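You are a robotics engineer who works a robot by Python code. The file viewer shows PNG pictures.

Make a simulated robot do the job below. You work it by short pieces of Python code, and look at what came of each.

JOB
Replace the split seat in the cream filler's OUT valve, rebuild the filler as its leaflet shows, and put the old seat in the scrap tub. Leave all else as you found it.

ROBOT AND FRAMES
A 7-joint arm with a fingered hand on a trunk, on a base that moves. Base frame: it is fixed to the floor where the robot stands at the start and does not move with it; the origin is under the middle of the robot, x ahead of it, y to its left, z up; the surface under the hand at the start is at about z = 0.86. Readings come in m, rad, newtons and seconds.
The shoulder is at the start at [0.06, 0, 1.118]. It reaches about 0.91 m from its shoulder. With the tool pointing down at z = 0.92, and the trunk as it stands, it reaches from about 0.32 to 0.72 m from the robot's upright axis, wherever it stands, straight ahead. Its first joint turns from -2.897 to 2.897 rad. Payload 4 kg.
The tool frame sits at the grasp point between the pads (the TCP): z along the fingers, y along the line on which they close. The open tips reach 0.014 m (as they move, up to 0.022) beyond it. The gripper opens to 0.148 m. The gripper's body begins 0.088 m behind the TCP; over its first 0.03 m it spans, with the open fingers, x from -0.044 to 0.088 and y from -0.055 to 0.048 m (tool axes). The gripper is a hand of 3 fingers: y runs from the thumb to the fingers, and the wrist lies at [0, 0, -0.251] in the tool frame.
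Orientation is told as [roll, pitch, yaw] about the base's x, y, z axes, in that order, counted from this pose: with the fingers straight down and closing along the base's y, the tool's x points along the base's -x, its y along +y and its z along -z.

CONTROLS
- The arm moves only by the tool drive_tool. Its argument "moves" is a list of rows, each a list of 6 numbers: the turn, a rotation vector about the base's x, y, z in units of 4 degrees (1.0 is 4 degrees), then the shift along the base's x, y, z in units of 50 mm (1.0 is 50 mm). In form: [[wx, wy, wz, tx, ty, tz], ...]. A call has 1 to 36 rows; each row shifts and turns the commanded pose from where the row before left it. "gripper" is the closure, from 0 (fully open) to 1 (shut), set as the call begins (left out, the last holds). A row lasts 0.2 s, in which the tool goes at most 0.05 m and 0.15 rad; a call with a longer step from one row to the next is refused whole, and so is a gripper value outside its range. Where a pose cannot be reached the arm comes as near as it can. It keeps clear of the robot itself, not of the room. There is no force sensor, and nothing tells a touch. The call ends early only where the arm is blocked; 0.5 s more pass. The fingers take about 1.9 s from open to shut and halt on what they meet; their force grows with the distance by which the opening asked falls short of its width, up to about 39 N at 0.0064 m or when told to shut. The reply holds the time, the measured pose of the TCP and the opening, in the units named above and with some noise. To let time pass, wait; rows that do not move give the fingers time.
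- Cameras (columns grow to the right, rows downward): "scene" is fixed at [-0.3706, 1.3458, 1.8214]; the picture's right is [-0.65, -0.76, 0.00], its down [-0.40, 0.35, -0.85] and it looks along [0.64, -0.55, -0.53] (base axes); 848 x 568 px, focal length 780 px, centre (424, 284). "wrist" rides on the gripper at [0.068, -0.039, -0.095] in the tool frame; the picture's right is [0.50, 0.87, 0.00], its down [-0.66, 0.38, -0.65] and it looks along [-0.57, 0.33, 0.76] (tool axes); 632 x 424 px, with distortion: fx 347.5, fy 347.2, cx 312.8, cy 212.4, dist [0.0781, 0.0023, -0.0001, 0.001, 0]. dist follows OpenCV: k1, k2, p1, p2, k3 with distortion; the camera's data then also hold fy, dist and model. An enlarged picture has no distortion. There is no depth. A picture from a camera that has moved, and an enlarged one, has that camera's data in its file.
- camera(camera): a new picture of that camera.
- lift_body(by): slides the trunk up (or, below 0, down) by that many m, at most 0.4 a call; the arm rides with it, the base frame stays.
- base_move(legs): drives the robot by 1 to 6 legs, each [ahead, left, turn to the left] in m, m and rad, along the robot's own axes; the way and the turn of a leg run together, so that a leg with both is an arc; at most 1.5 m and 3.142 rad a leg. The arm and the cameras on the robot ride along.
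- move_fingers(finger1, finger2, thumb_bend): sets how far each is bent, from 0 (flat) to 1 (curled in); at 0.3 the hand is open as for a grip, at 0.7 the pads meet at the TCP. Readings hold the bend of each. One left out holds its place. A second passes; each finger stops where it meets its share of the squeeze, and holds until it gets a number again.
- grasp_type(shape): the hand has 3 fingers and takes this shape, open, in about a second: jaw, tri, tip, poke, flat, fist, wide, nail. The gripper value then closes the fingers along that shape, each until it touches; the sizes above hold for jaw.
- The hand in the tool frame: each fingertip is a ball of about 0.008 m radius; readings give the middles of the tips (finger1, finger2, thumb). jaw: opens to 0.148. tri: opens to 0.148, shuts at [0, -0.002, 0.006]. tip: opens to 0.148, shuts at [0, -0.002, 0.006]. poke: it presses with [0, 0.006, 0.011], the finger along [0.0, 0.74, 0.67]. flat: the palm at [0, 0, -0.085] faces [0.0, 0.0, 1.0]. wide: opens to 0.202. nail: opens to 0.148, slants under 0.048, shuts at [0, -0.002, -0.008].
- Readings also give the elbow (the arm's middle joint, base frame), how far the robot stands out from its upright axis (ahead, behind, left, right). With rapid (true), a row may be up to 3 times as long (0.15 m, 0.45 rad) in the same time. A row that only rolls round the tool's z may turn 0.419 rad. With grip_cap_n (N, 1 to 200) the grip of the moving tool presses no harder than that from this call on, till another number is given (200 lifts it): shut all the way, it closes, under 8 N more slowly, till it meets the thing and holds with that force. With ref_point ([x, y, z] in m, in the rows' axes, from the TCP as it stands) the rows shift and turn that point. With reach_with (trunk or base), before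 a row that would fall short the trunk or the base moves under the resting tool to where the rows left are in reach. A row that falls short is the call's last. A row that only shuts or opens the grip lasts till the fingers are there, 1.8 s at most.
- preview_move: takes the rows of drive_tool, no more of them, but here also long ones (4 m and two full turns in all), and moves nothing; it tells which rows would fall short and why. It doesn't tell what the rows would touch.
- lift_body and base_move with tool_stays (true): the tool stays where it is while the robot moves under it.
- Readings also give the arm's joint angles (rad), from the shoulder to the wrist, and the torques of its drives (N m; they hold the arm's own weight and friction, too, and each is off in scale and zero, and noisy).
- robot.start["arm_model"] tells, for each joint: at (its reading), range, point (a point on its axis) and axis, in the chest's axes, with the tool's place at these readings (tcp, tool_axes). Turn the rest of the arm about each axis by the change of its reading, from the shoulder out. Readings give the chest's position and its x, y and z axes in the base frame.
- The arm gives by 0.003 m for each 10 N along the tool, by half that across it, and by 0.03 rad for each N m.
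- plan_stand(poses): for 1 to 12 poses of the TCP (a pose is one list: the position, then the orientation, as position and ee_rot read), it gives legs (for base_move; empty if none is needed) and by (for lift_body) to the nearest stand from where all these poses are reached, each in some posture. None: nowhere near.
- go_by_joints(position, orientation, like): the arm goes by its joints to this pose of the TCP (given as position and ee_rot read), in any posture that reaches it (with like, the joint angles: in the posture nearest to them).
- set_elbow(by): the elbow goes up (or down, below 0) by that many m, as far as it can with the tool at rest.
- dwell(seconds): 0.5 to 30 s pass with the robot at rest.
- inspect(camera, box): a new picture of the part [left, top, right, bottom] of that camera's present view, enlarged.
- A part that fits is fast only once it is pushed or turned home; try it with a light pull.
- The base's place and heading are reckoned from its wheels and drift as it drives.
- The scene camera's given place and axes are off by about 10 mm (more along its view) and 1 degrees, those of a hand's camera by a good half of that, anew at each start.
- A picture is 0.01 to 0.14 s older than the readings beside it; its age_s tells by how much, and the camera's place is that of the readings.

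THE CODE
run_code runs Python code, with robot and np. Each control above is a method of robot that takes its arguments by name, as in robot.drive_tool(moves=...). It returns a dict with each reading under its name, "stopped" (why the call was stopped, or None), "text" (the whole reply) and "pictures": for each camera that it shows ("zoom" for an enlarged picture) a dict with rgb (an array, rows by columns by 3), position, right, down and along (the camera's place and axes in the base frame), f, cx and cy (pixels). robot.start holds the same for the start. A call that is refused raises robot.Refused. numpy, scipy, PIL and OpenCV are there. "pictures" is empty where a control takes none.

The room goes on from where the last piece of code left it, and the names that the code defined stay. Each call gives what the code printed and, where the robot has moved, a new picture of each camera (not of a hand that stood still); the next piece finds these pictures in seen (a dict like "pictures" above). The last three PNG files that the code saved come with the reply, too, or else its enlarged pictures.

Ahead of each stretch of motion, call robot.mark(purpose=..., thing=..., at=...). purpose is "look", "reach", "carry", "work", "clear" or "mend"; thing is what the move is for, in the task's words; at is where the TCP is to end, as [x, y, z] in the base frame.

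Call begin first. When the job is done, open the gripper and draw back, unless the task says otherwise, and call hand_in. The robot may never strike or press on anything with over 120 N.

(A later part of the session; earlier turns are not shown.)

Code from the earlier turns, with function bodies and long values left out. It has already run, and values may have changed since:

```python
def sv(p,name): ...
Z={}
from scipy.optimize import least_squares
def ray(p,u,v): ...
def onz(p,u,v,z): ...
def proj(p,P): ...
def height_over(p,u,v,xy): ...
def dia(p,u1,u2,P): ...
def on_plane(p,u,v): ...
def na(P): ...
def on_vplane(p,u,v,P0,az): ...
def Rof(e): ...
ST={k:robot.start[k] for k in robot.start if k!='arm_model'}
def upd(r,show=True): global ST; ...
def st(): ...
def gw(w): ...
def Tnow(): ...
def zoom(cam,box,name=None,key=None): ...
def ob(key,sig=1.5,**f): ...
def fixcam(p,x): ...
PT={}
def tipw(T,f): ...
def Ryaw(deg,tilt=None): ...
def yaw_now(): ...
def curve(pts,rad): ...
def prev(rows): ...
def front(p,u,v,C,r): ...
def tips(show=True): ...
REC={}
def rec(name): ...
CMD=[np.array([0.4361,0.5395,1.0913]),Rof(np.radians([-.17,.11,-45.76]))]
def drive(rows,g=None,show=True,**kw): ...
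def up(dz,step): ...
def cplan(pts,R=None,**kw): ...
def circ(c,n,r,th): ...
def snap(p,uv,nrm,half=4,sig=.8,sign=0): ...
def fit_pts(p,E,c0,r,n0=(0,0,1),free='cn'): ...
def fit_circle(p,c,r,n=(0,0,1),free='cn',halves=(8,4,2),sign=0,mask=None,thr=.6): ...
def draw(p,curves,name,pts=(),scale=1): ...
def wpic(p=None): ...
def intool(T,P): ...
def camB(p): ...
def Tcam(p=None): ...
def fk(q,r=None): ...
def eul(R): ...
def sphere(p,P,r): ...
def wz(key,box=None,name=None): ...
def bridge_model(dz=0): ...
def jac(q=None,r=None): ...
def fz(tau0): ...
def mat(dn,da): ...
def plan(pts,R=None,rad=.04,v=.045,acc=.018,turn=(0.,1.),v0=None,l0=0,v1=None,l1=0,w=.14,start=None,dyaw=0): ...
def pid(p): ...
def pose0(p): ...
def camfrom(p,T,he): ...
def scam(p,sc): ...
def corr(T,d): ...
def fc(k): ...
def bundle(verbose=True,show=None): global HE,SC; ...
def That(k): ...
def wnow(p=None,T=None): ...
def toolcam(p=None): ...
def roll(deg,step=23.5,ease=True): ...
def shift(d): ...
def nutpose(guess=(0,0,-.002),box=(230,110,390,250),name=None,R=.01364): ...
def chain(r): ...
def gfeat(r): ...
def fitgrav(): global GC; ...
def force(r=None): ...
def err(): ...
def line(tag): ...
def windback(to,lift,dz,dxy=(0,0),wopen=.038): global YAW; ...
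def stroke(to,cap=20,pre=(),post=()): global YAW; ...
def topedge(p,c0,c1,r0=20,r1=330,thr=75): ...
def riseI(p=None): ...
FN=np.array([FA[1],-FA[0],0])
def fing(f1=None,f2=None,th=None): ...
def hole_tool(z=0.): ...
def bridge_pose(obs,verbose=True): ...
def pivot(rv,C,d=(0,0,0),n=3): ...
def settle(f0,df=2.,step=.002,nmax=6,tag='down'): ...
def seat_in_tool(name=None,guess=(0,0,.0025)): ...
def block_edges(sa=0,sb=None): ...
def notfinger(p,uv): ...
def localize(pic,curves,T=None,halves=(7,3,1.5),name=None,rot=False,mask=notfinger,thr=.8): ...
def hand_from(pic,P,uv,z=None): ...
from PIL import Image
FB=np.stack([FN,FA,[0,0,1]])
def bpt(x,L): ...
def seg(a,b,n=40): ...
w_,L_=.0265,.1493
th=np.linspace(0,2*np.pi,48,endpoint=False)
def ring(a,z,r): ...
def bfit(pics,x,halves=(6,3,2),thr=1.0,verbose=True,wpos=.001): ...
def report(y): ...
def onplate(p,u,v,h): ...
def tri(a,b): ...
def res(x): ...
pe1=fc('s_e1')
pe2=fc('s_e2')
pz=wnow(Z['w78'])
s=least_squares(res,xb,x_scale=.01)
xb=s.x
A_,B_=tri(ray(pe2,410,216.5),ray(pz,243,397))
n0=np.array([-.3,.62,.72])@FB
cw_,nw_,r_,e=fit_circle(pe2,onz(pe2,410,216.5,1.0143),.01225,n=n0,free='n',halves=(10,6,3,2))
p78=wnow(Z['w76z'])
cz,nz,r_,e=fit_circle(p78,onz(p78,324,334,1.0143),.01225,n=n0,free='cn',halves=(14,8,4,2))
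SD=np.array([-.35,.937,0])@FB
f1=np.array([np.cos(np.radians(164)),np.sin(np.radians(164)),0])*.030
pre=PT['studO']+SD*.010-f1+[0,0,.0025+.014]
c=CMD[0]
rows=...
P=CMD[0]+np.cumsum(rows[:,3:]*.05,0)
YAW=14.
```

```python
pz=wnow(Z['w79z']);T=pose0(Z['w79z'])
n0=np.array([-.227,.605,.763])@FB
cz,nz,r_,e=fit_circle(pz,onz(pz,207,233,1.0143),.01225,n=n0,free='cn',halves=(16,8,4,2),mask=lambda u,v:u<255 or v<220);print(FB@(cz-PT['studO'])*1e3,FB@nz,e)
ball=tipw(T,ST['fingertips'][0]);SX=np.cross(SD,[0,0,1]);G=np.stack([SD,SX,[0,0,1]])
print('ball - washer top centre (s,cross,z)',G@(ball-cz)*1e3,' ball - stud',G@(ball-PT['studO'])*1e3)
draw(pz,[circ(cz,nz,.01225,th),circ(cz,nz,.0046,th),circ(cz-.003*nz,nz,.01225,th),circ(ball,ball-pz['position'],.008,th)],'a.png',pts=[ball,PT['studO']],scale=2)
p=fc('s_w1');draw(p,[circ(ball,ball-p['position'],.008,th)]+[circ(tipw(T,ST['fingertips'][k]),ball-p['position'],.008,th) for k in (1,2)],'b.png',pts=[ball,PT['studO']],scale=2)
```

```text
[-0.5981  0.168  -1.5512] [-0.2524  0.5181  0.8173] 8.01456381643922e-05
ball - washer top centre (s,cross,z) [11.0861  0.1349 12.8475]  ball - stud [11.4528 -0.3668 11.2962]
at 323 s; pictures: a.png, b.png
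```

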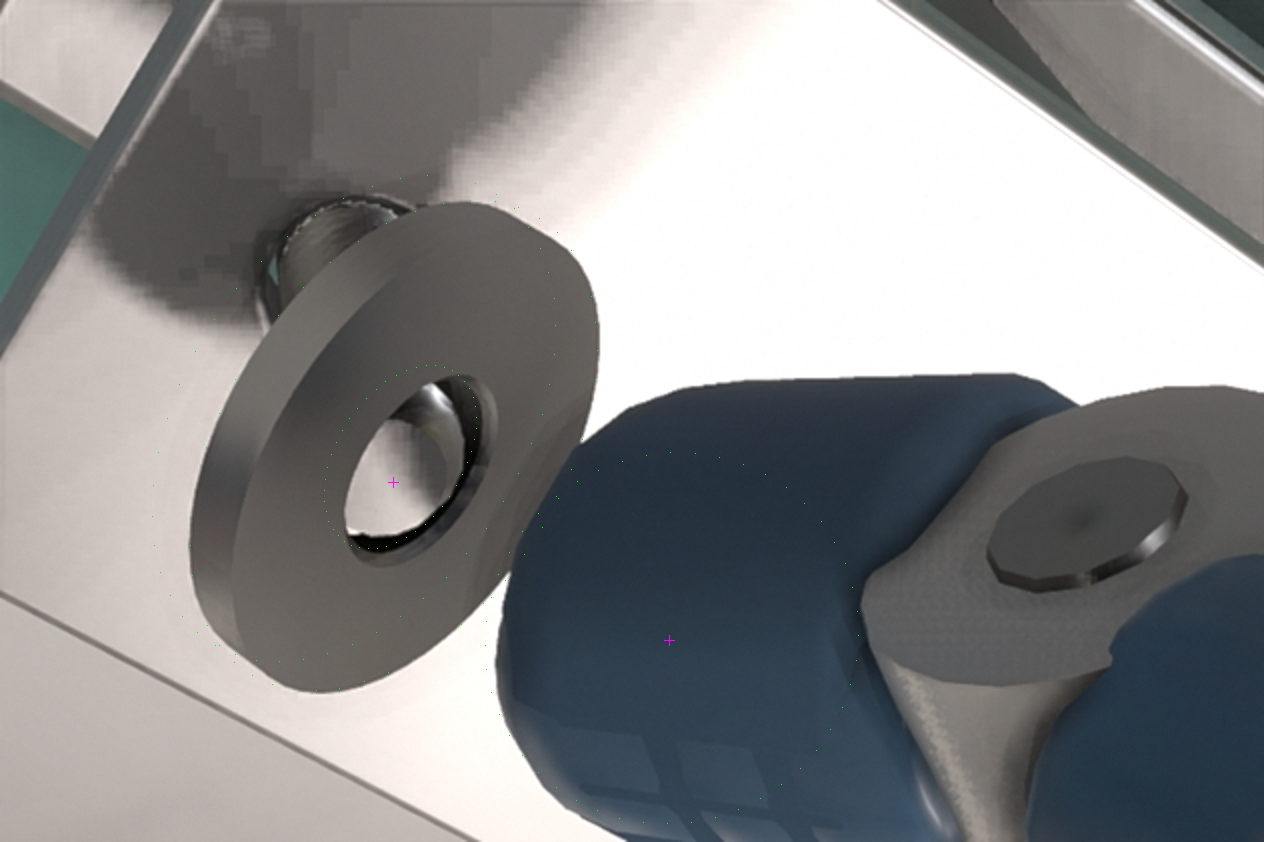

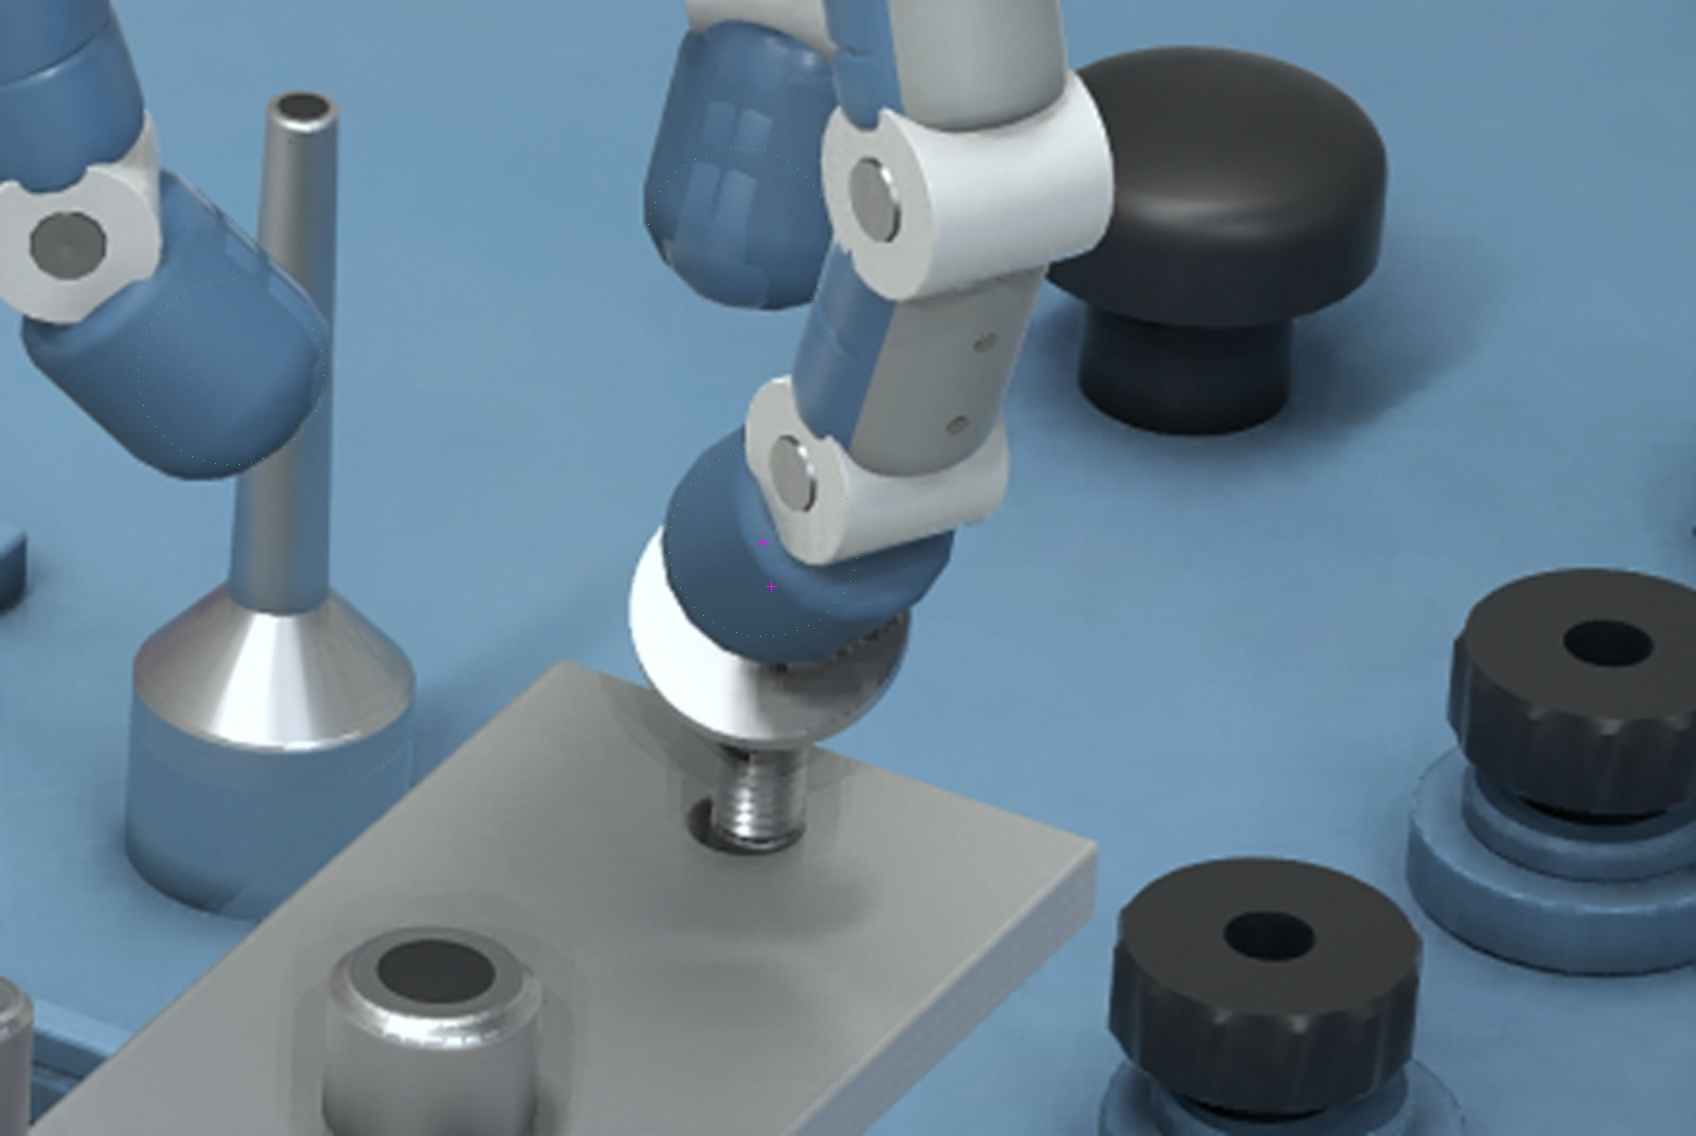

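```python
robot.mark(purpose="mend",thing="OUT washer",at=(CMD[0]-SD*.019).tolist())
drive(shift(-SD*.004)*2+shift(-SD*.0022)*5,show=False);line('stroke')
wz('w80z',[290,40,470,180],'a.png');zoom('scene',[500,255,560,305],'b.png','s_w2')
```

```text
stroke t 325.2 yaw 14 cmd [0.5186 0.3113 1.0317] rd [-0.9  0.3  0.6] w 0.0432 ctr [-0.   0.4  6.1] cw [-0.1  0.4] F [-0.1  0.1  0.5] t7 0.07 q -0.639 -1.644
at 325 s; pictures: scene, wrist, a.png, b.png
```

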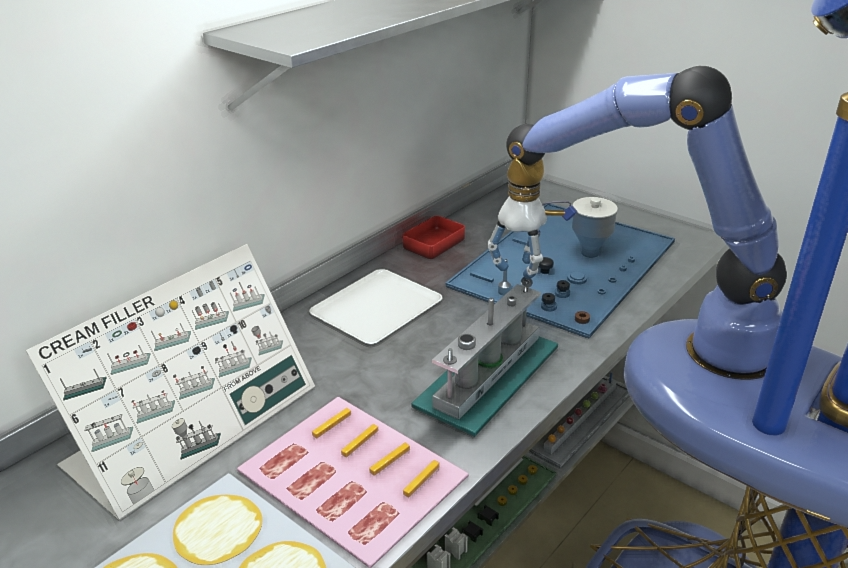

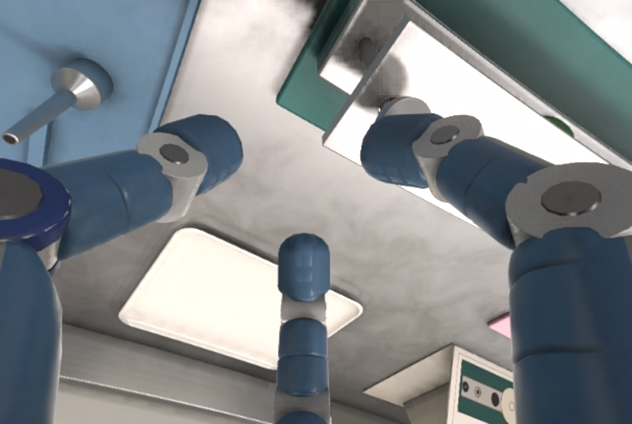

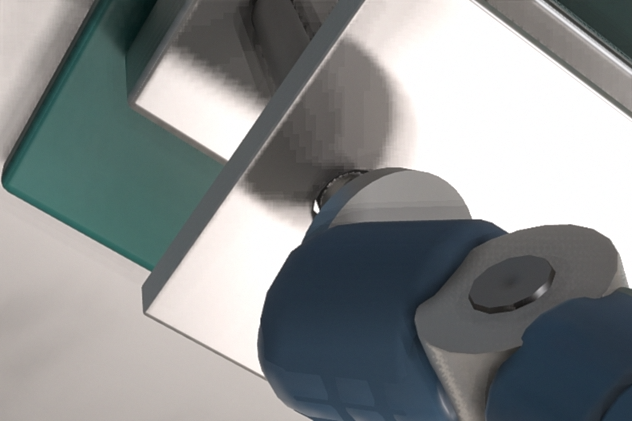

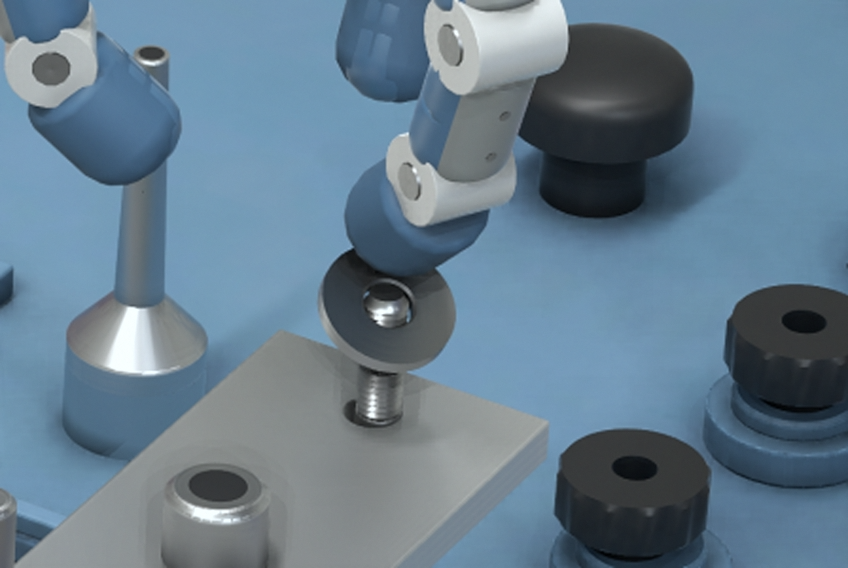

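```python
zoom('scene',[516,268,540,292],None,'s_w3');p=fc('s_w3');Image.fromarray(p['rgb']).save('b.png')
p2=fc('s_w2');print(proj(p2,PT['studO']))
c0=onz(p2,388,303,1.0135)
cz,nz,r_,e=fit_circle(p2,c0,.01225,n=np.array([-.4,.35,.85])@FB,free='n',halves=(8,4,2),mask=lambda u,v:v>275 or u<340);print(FB@(cz-PT['studO'])*1e3,FB@nz,np.degrees(np.arccos(nz[2])),e)
T=pose0(Z['w80z']);ball=tipw(T,ST['fingertips'][0]);print('ball-stud',G@(ball-PT['studO'])*1e3)
thh=np.linspace(0,2*np.pi,200)
draw(p2,[circ(cz,nz,.01225,thh),circ(cz,nz,.0046,thh),circ(cz-.003*nz,nz,.01225,thh),circ(ball,ball-p2['position'],.008,thh)],'a.png',pts=[ball,PT['studO']],scale=2)
pz=wnow(Z['w80z']);draw(pz,[circ(cz,nz,.01225,thh),circ(cz,nz,.0046,thh),circ(cz-.003*nz,nz,.01225,thh),circ(ball,ball-pz['position'],.008,thh)],'c.png',pts=[ball,PT['studO']],scale=2)
```

```text
[[385.6225 292.8605]]
[-0.9382  0.4189 -1.6998] [-0.6085  0.3649  0.7047] 45.19770375984518 0.00010415352729562476
ball-stud [-8.2174  0.1575 11.1014]
at 325 s; pictures: b.png, a.png, c.png
```

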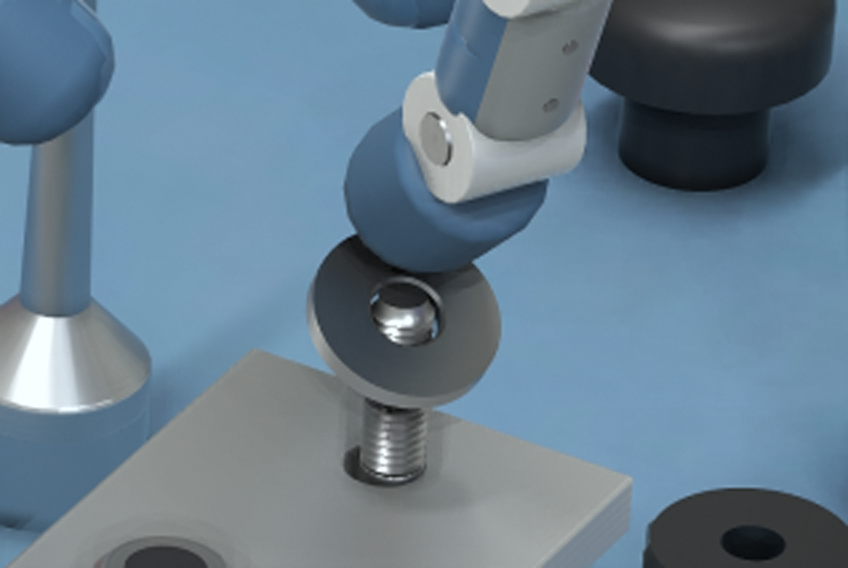

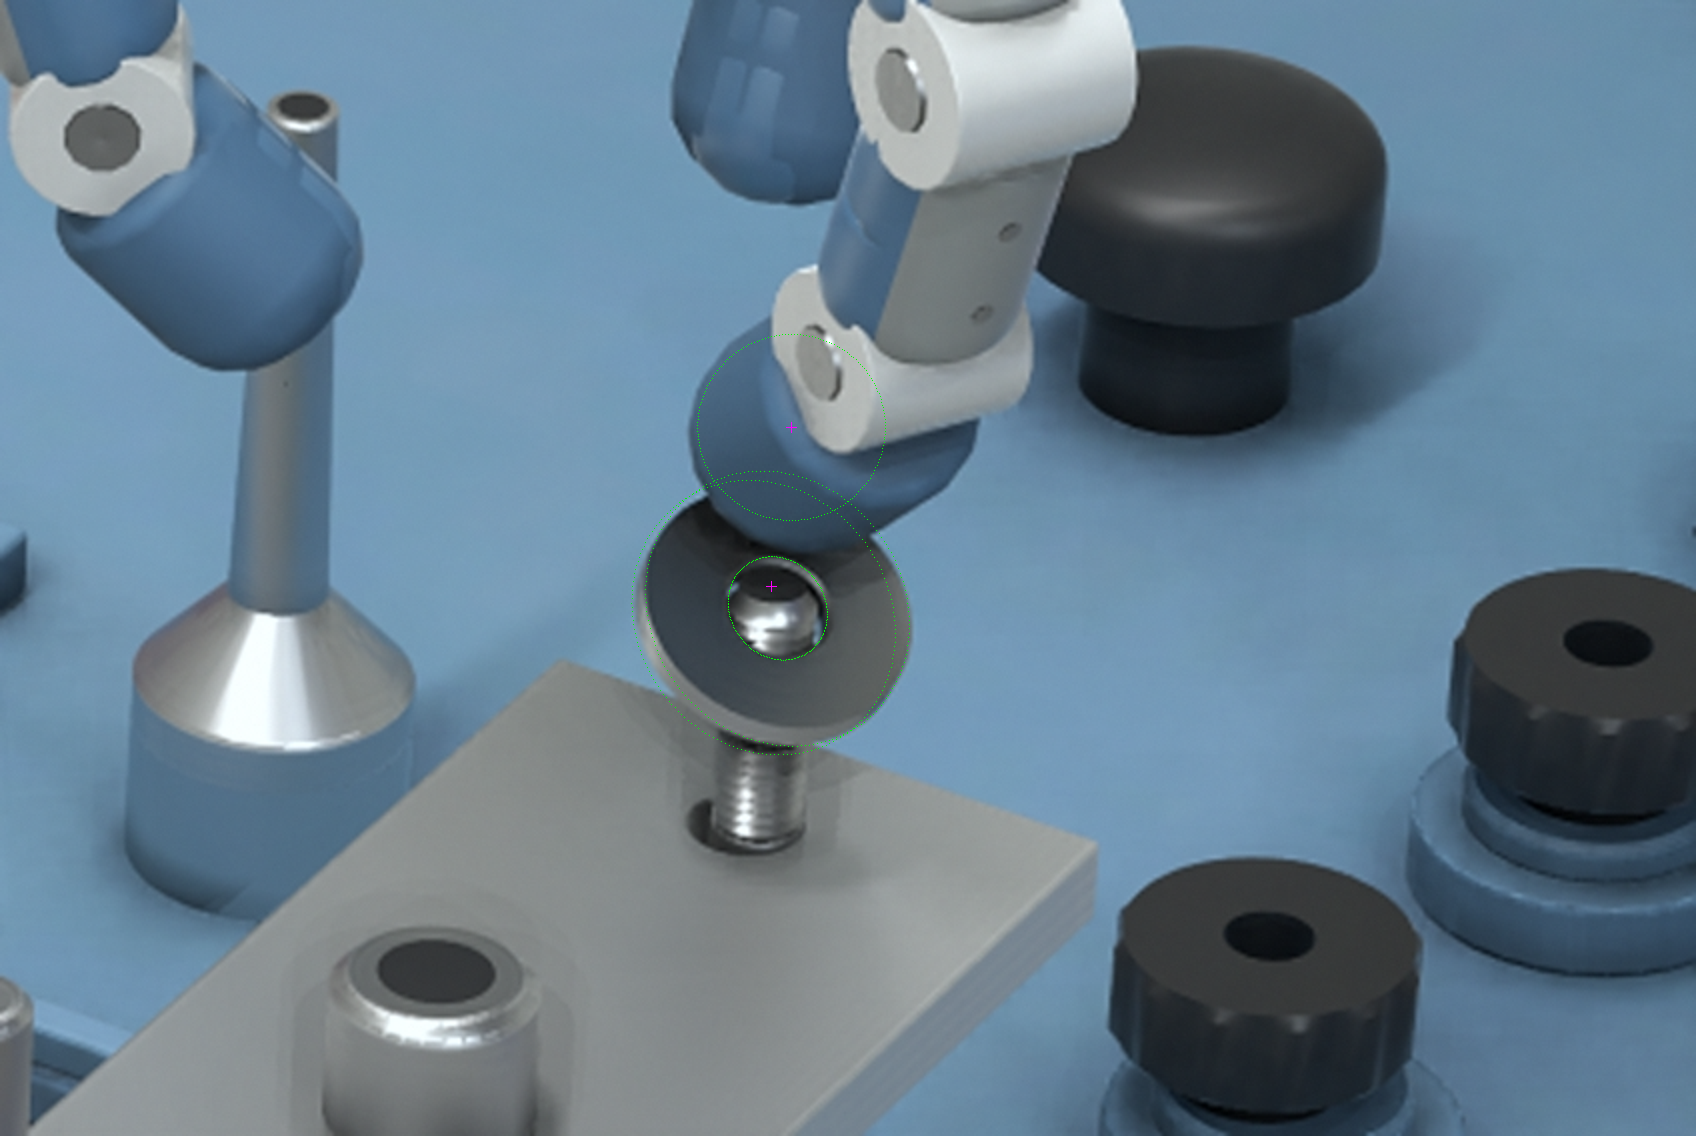

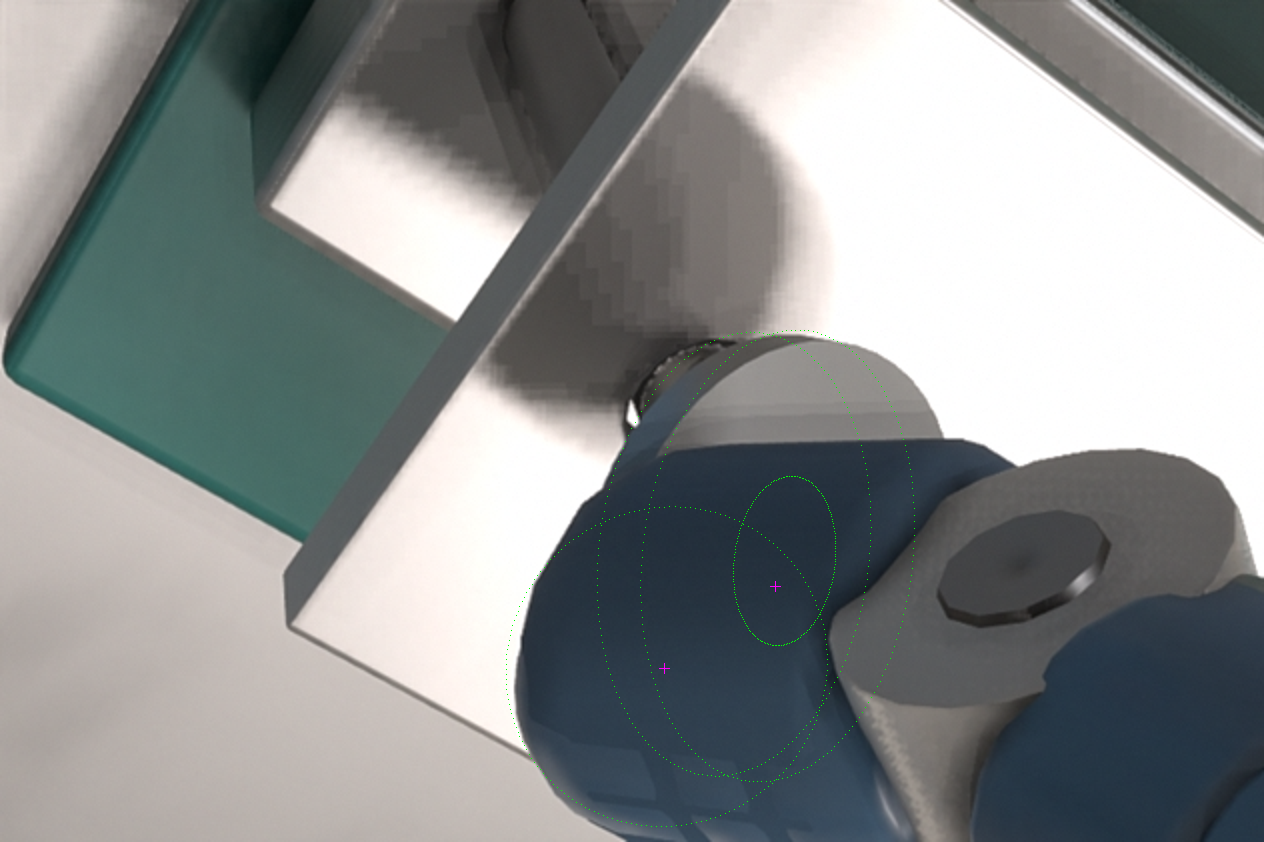

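```python
Es=(np.array([(646,585),(660,535),(700,500),(660,655),(700,700),(760,733),(810,742),(860,728),(895,690),(909,630),(900,575),(875,538)])+.5)/2-.5
Ew=(np.array([(660,452),(700,395),(760,352),(815,339),(870,355),(915,392),(943,437)])+.5)/2-.5
def wres(x):
    c=PT['studO']+x[:3]@FB;n=np.array([x[3],x[4],1.])@FB;n/=np.linalg.norm(n);o_=[]
    for p,E,d0 in ((p2,Es,0*x[:3]),(pz,Ew,x[5:8]@FB)):
        for e in E:
            o,d=ray(p,*e);o=o+d0;X=o+d*((c-o)@n)/(d@n);o_.append((np.linalg.norm(X-c)-.0120)/1e-4)
    return np.r_[o_,x[5:8]/.0008,(np.linalg.norm(x[:2])-.0017)/.0006]
s=least_squares(wres,[-.001,.001,-.001,-.3,.4,0,0,0],x_scale=.01);x_=s.x;cz=PT['studO']+x_[:3]@FB;nz=np.array([x_[3],x_[4],1.])@FB;nz/=np.linalg.norm(nz)
print(x_[:3]*1e3,FB@nz,np.degrees(np.arccos(nz[2])),x_[5:]*1e3,s.fun.round(1))
print('ball to face',((ball+x_[5:8]@FB-cz)@nz)*1e3,'ball-stud (n,a,z)',FB@(ball-PT['studO'])*1e3)
draw(p2,[circ(cz,nz,.012,thh),circ(cz,nz,.0046,thh),circ(cz-.003*nz,nz,.012,thh)],'a.png',pts=[ball,PT['studO']],scale=2)
```

```text
[-1.486   1.1919 -1.596 ] [-0.4793  0.2936  0.8271] 34.197892465218224 [-0.2007  1.1384 -1.3137] [-0.1  1.7  0.7  1.9 -0.9 -0.3  2.9  2.8 -0.9 -2.7  2.3  2.8  1.   1.7  0.3 -0.8 -2.8 -0.8  3.8 -0.3  1.4 -1.6  0.3]
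ball to face 5.091825523121523 ball-stud (n,a,z) [ 3.0223 -7.641  11.1014]
at 325 s; pictures: a.png
```

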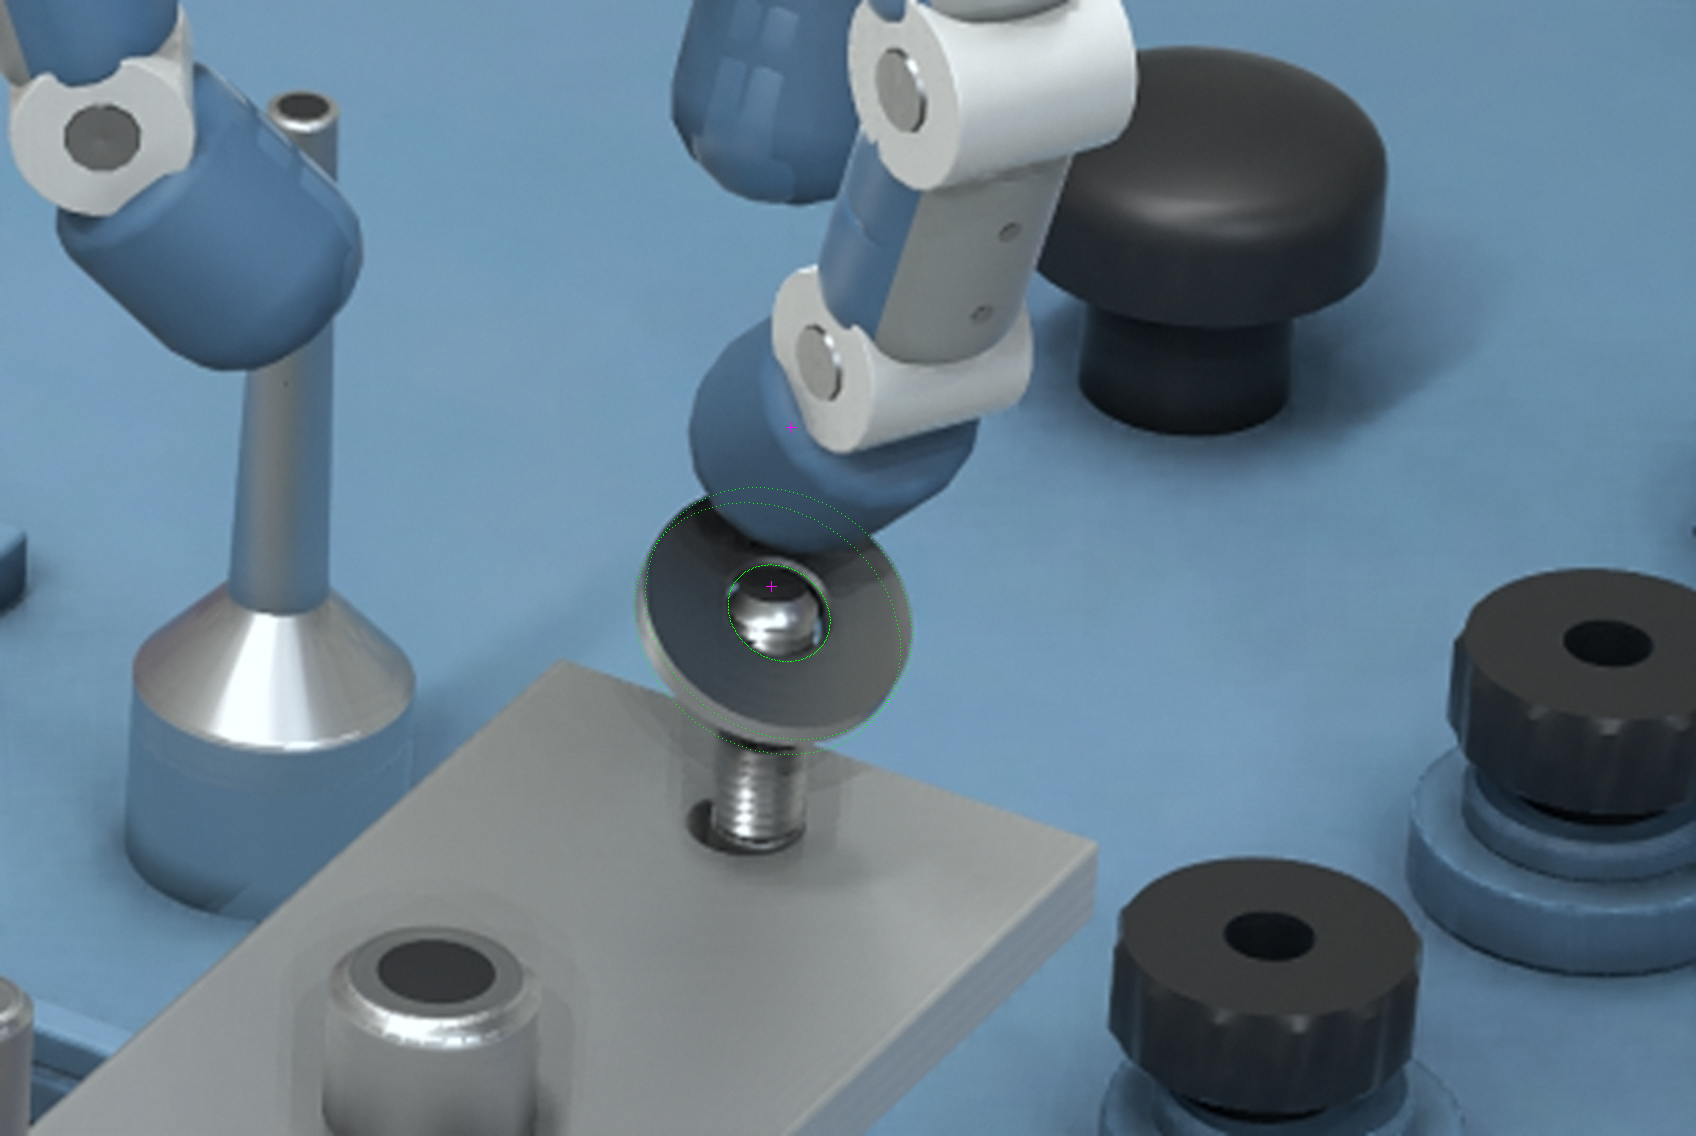

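```python
tg=np.array([0.5448,0.1292,0.8975])
robot.mark(purpose="reach",thing="OUT thumb nut",at=tg.tolist())
c=CMD[0]
rows=cplan([[c[0]+.004,c[1]-.008,1.046],[0.535,0.22,1.03],[tg[0],tg[1],0.965],tg],rad=.03,v0=.012,l0=.012,v1=.015,l1=.025)
P=CMD[0]+np.cumsum(rows[:,3:]*.05,0);print(P.round(3))
drive(rows,show=False);line('at nut');tips()
print(nutpose(name='a.png'))
zoom('scene',[500,255,590,325],'b.png','s_w4')
```

```text
[[0.521 0.304 1.039]
 [0.525 0.288 1.042]
 [0.53  0.256 1.037]
 [0.535 0.217 1.025]
 [0.539 0.182 1.003]
 [0.543 0.149 0.979]
 [0.545 0.13  0.947]
 [0.545 0.129 0.924]
 [0.545 0.129 0.91 ]
 [0.545 0.129 0.898]]
at nut t 328.1 yaw 14 cmd [0.5448 0.1292 0.8975] rd [-0.1  0.   0.1] w 0.0432 ctr [-0.   0.4  6.1] cw [-0.1  0.4] F [ 0.   0.1 -0.9] t7 0.06 q -0.578 -2.309 
   tips [[0.0259, 0.0149, 0.006], [-0.0262, 0.0144, 0.0062], [0.0001, -0.0293, 0.0061]] centre(tool) [-0.      0.0004] d 0.0434 world [0.5446 0.1296 0.8915]
(array([ 0.0021, -0.0009, -0.0024]), np.float64(1.3208966821683273e-05), {'position': array([ 0.0633, -0.0327, -0.0883]), 'right': array([ 0.5047,  0.8633, -0.0013]), 'down': array([-0.6552,  0.3821, -0.6517]), 'along': array([-0.5621,  0.3297,  0.7585]), 'f': 1050.5, 'cx': 324.4, 'cy': 307.5, 'age_s': 0.079, 'rgb': array([[[ 68,  89, 107],
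        [ 68,  90, 109],
        [ 70,  91, 111],
        ...,
        [159, 176, 195],
        [157, 175, 193],
        [159, 177, 195]],

       [[ 58,  79,  97],
        [ 64,  85, 104],
        [ 68,  90, 109],
        ...,
        [154, 171, 189],
        [154, 172, 189],
        [154, 173, 190]],

       [[ 60,  80,  97],
        [ 64,  84, 102],
        [ 66,  87, 106],
        ...,
        [153, 172, 189],
        [153, 171, 189],
        [154, 172, 190]],

       ...,

       [[157, 188, 214],
        [156, 187, 213],
        [154, 185, 211],
        ...,
        [ 29,  37,  44],
        [ 29,  37,  44],
        [ 29,  36,  44]],

       [[158, 188, 215],
        [156, 188, 214],
        [155, 187, 213],
        ...,
        [ 28,  36,  44],
        [ 28,  35,  44],
        [ 28,  35,  43]],

       [[158, 188, 216],
        [156, 188, 215],
        [157, 188, 216],
        ...,
        [ 29,  37,  44],
        [ 30,  38,  45],
        [ 30,  37,  45]]], shape=(421, 632, 3), dtype=uint8), 'T': (array([0.5447, 0.1292, 0.8976]), array([[-0.9701, -0.2425,  0.0027],
       [-0.2426,  0.9701, -0.0024],
       [-0.002 , -0.003 , -1.    ]])), 'cam': 'wrist'})
at 328 s; pictures: scene, wrist, a.png, b.png
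```

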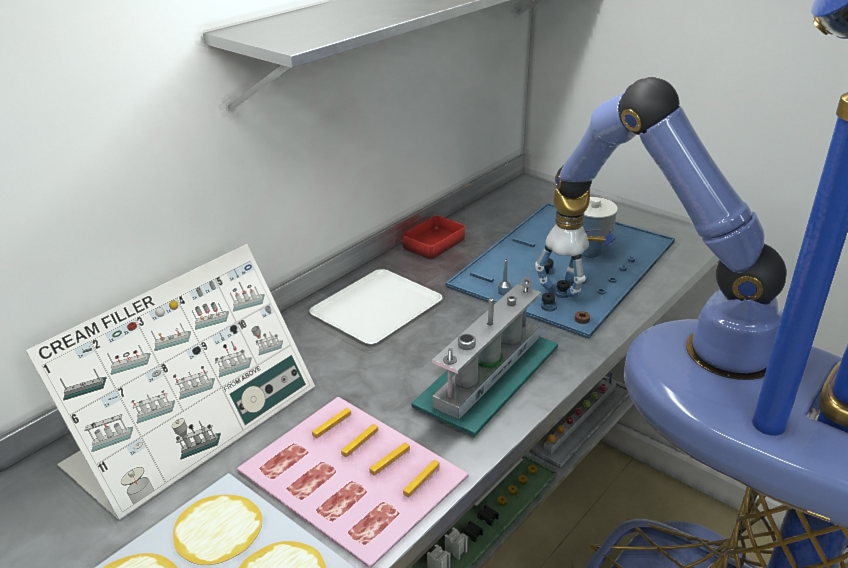

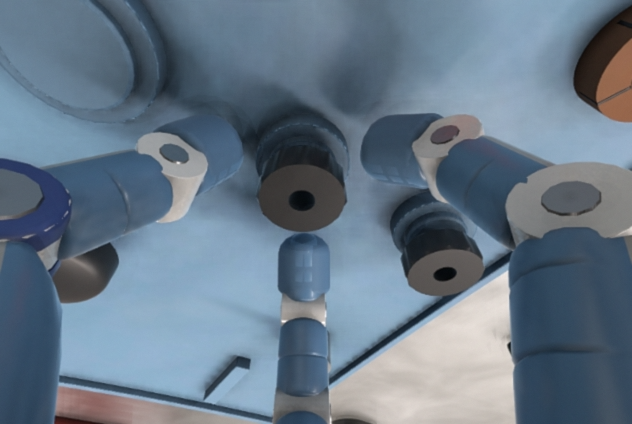

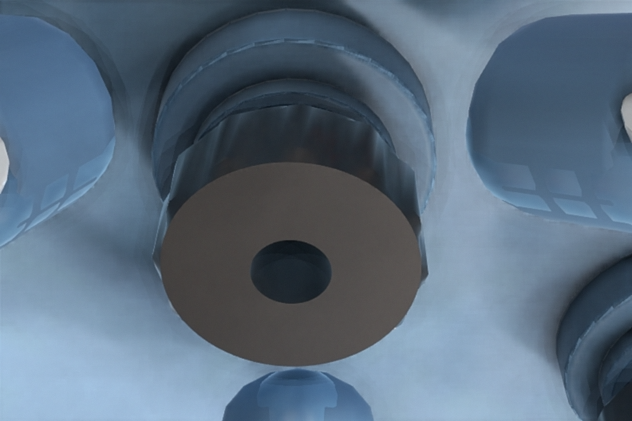

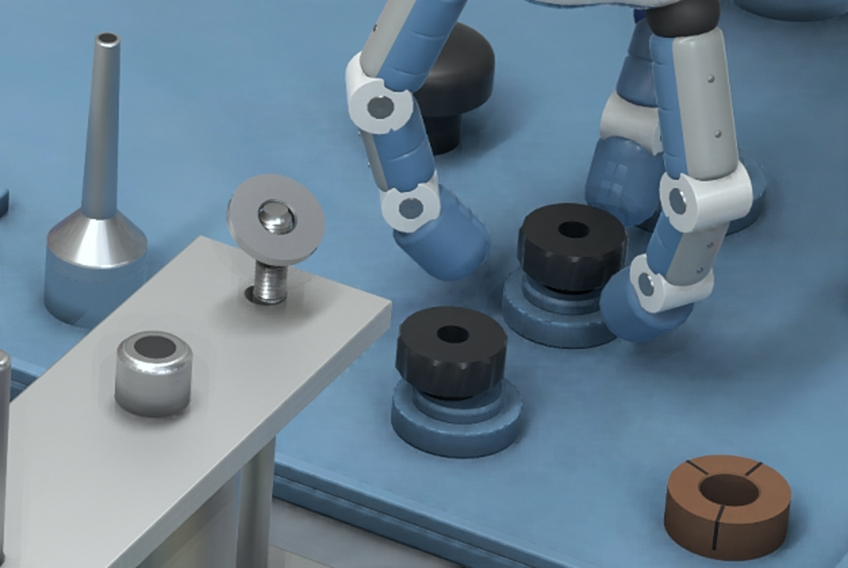

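```python
drive(shift([-.0008,-.0006,0]),g=gw(.0215),grip_cap_n=20,show=False);line('grip');tips()
c,e,q=nutpose();print(c,e)
tg=np.array([0.4850,0.3262,1.040])
robot.mark(purpose="carry",thing="OUT thumb nut",at=tg.tolist())
c=CMD[0]
rows=cplan([[c[0],c[1],0.96],[0.51,0.235,1.055],[tg[0]+.002,tg[1]-.012,1.062],tg],dyaw=88-YAW,turn=(.1,.9),rad=.03,v0=.015,l0=.015,v1=.012,l1=.015)
P=CMD[0]+np.cumsum(rows[:,3:]*.05,0);print(P.round(3));prev(rows)
```

```text
grip t 329.4 yaw 14 cmd [0.544  0.1286 0.8975] rd [-0.5 -0.4 -0.1] w 0.0262 ctr [-0.1 -0.8  5.2] cw [ 0.3 -0.8] F [-0.2  0.1 -0.2] t7 0.02 q -0.578 -2.313 
   tips [[0.016, 0.0098, 0.0061], [-0.0159, 0.0102, 0.0049], [0.0004, -0.0201, 0.0047]] centre(tool) [-0.0001 -0.0008] d 0.0226 world [0.5438 0.1274 0.8922]
[ 0.0026 -0.0014 -0.0041] 6.757866468932918e-05
[[0.544 0.129 0.911]
 [0.544 0.129 0.93 ]
 [0.543 0.133 0.954]
 [0.539 0.146 0.975]
 [0.533 0.164 0.991]
 [0.527 0.182 1.007]
 [0.521 0.2   1.023]
 [0.516 0.218 1.039]
 [0.509 0.238 1.051]
 [0.502 0.261 1.057]
 [0.495 0.285 1.059]
 [0.489 0.308 1.057]
 [0.486 0.32  1.049]
 [0.485 0.326 1.04 ]]
14 every row is in reach
fingertips at the last pose, as now bent (base frame): [[0.474, 0.311, 1.035], [0.475, 0.343, 1.035], [0.505, 0.326, 1.035]]
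at 329 s; pictures: scene, wrist, 695_zoom.png
```

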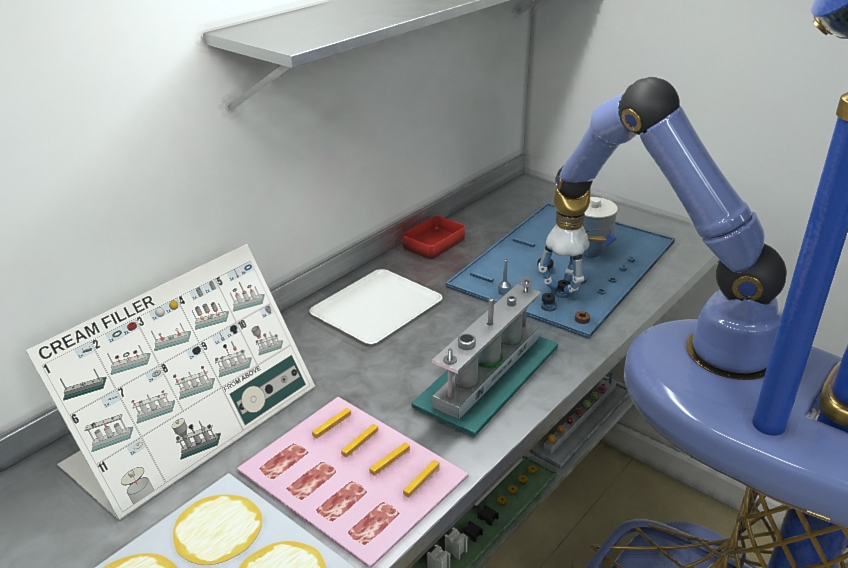

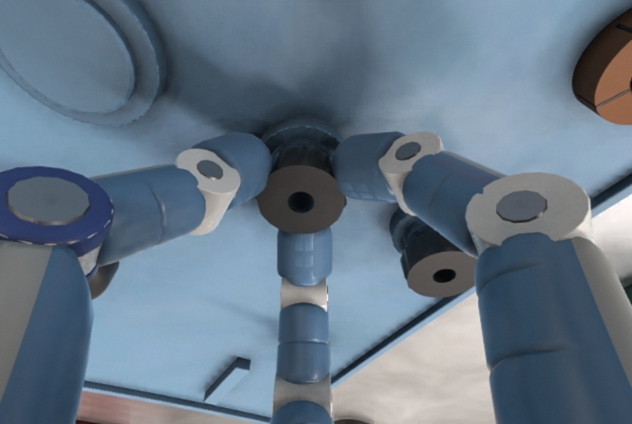

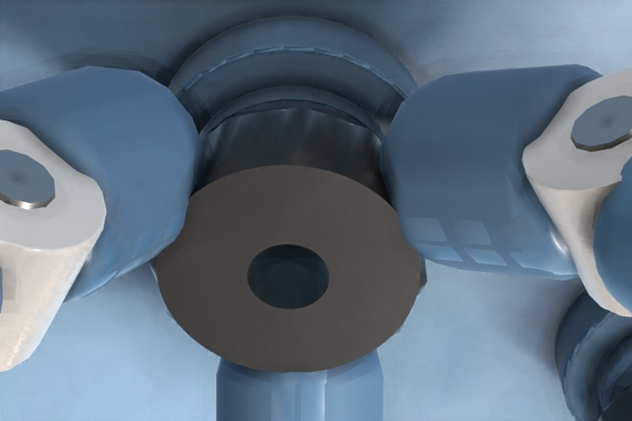

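```python
drive(rows,show=False);YAW=88.;line('hover');tips()
p=zoom('wrist',[230,70,400,250],'a.png','w81');zoom('scene',[505,255,550,300],'b.png','s_n1')
```

```text
hover t 332.7 yaw 88 cmd [0.485  0.3262 1.04  ] rd [-0.1  0.5 -0.7] w 0.0274 ctr [-0.6 -1.   4.6] cw [1.  0.6] F [-0.2 -0.2  0.9] t7 0.02 q -0.346 -2.74 
   tips [[0.0159, 0.0086, 0.0037], [-0.0166, 0.0095, 0.0053], [0.0004, -0.0201, 0.0047]] centre(tool) [-0.0006 -0.001 ] d 0.0222 world [0.4859 0.3273 1.0347]
at 333 s; pictures: scene, wrist, a.png, b.png
```

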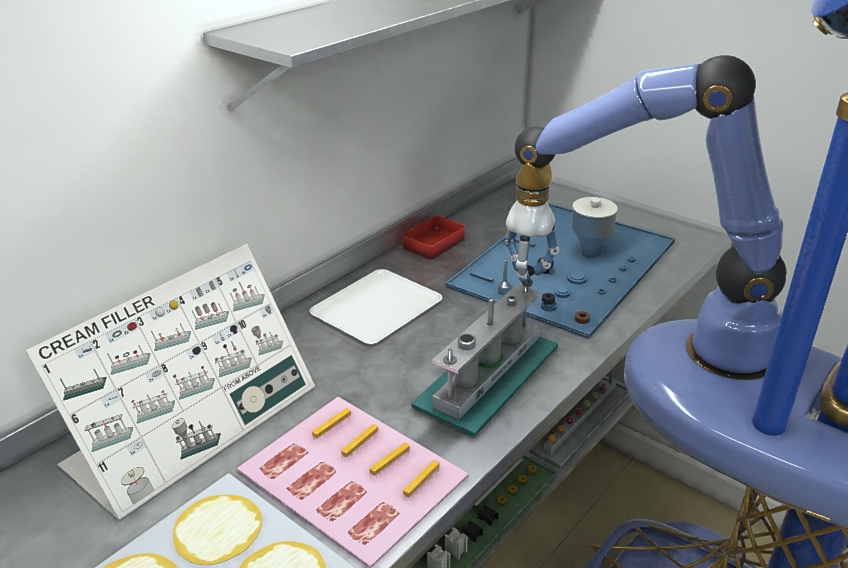

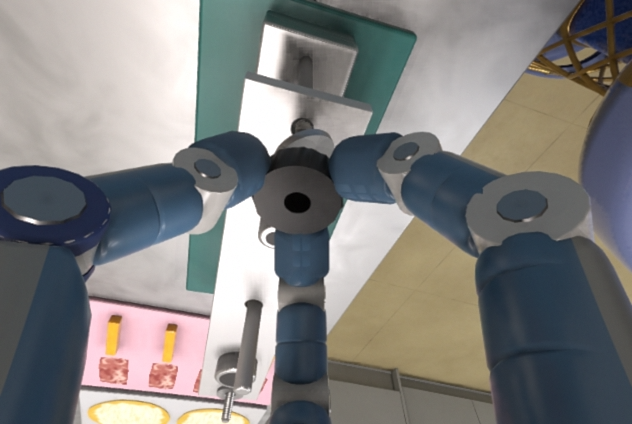

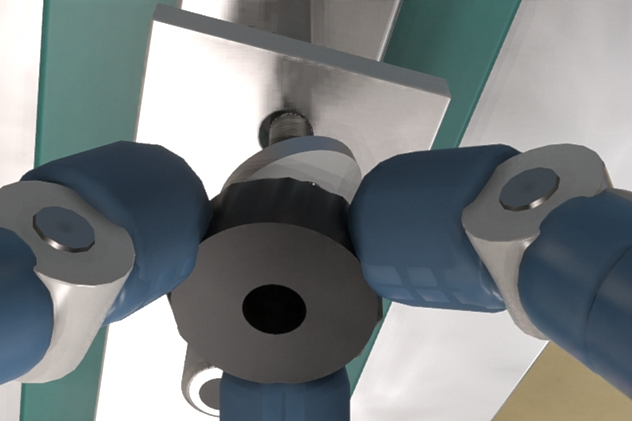

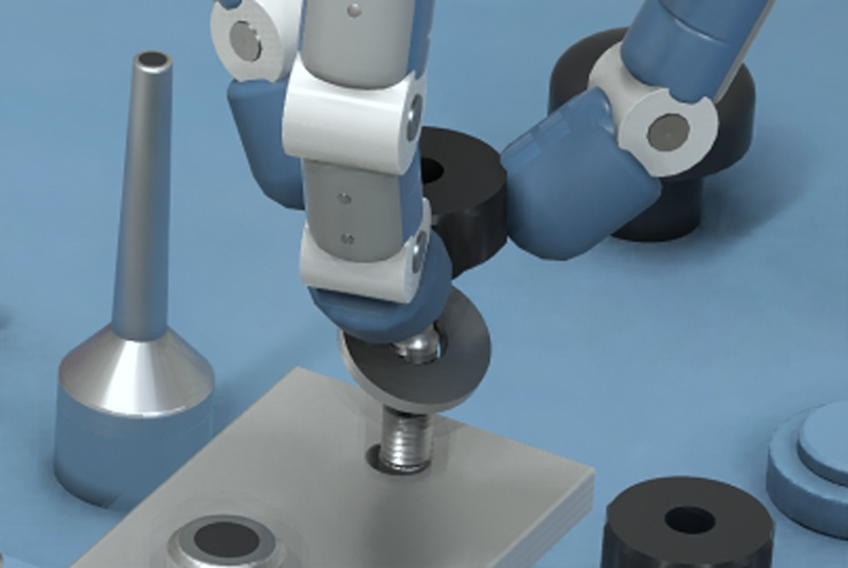

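```python
pz=wnow(Z['w81']);ps=fc('s_n1');T=pose0(Z['w81'])
A_,B_=tri(ray(ps,421,169.5),ray(pz,274,309));print('nut top tri',FB@(A_-PT['studO'])*1e3,FB@(B_-PT['studO'])*1e3)
c,n_,r_,e=fit_circle(pz,B_,.01364,free='cn',halves=(10,5,2),mask=lambda u,v:not((u<205 and v<295) or (u>345 and v<300)));print('rim',FB@(c-PT['studO'])*1e3,np.degrees(FB@n_),e)
c2,n2,r2,e=fit_circle(pz,c,.0042,n=n_,free='r',halves=(6,3,2));print('hole',FB@(c2-PT['studO'])*1e3,r2,e)
cs,n3,r3,e=fit_circle(ps,A_,.01364,free='',halves=(6,3,2),mask=lambda u,v:u>432 and not(u>497 and 140<v<185));print('scene rim',FB@(cs-PT['studO'])*1e3,e)
print('tcp',FB@(T[0]-PT['studO'])*1e3, 'nut in tool',intool(T,B_))
draw(pz,[circ(c,n_,.01364,thh),circ(c2,n_,r2,thh),circ(PT['studO']-[0,0,.0245],[0,0,1],.004,thh),circ(c-.011*n_,n_,.014,thh)],'a.png',pts=[PT['studO']],scale=2)
draw(ps,[circ(cs,n_,.01364,thh),circ(cs,n_,r2,thh),seg(PT['studO']-[0,0,.03],PT['studO']+[0,0,.04],100),circ(cs-.011*n_,n_,.014,thh),circ(cs-.017*n_,n_,.009,thh)],'b.png',scale=2)
```

```text
nut top tri [ 0.7984 -0.7403 27.4545] [ 1.3961 -0.5011 27.5509]
rim [ 1.8077 -3.2739 31.1342] [ 1.5843  2.2439 57.2299] 0.0001006564673829008
hole [ 1.972  -3.2745 31.1342] 0.004181421692589746 3.942696398823468e-05
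scene rim [ 1.6333 -0.5873 27.4545] 0.00010370497299473907
tcp [-0.1568  0.7277 24.995 ] nut in tool [ 0.0008 -0.0018 -0.0026]
at 333 s; pictures: a.png, b.png
```

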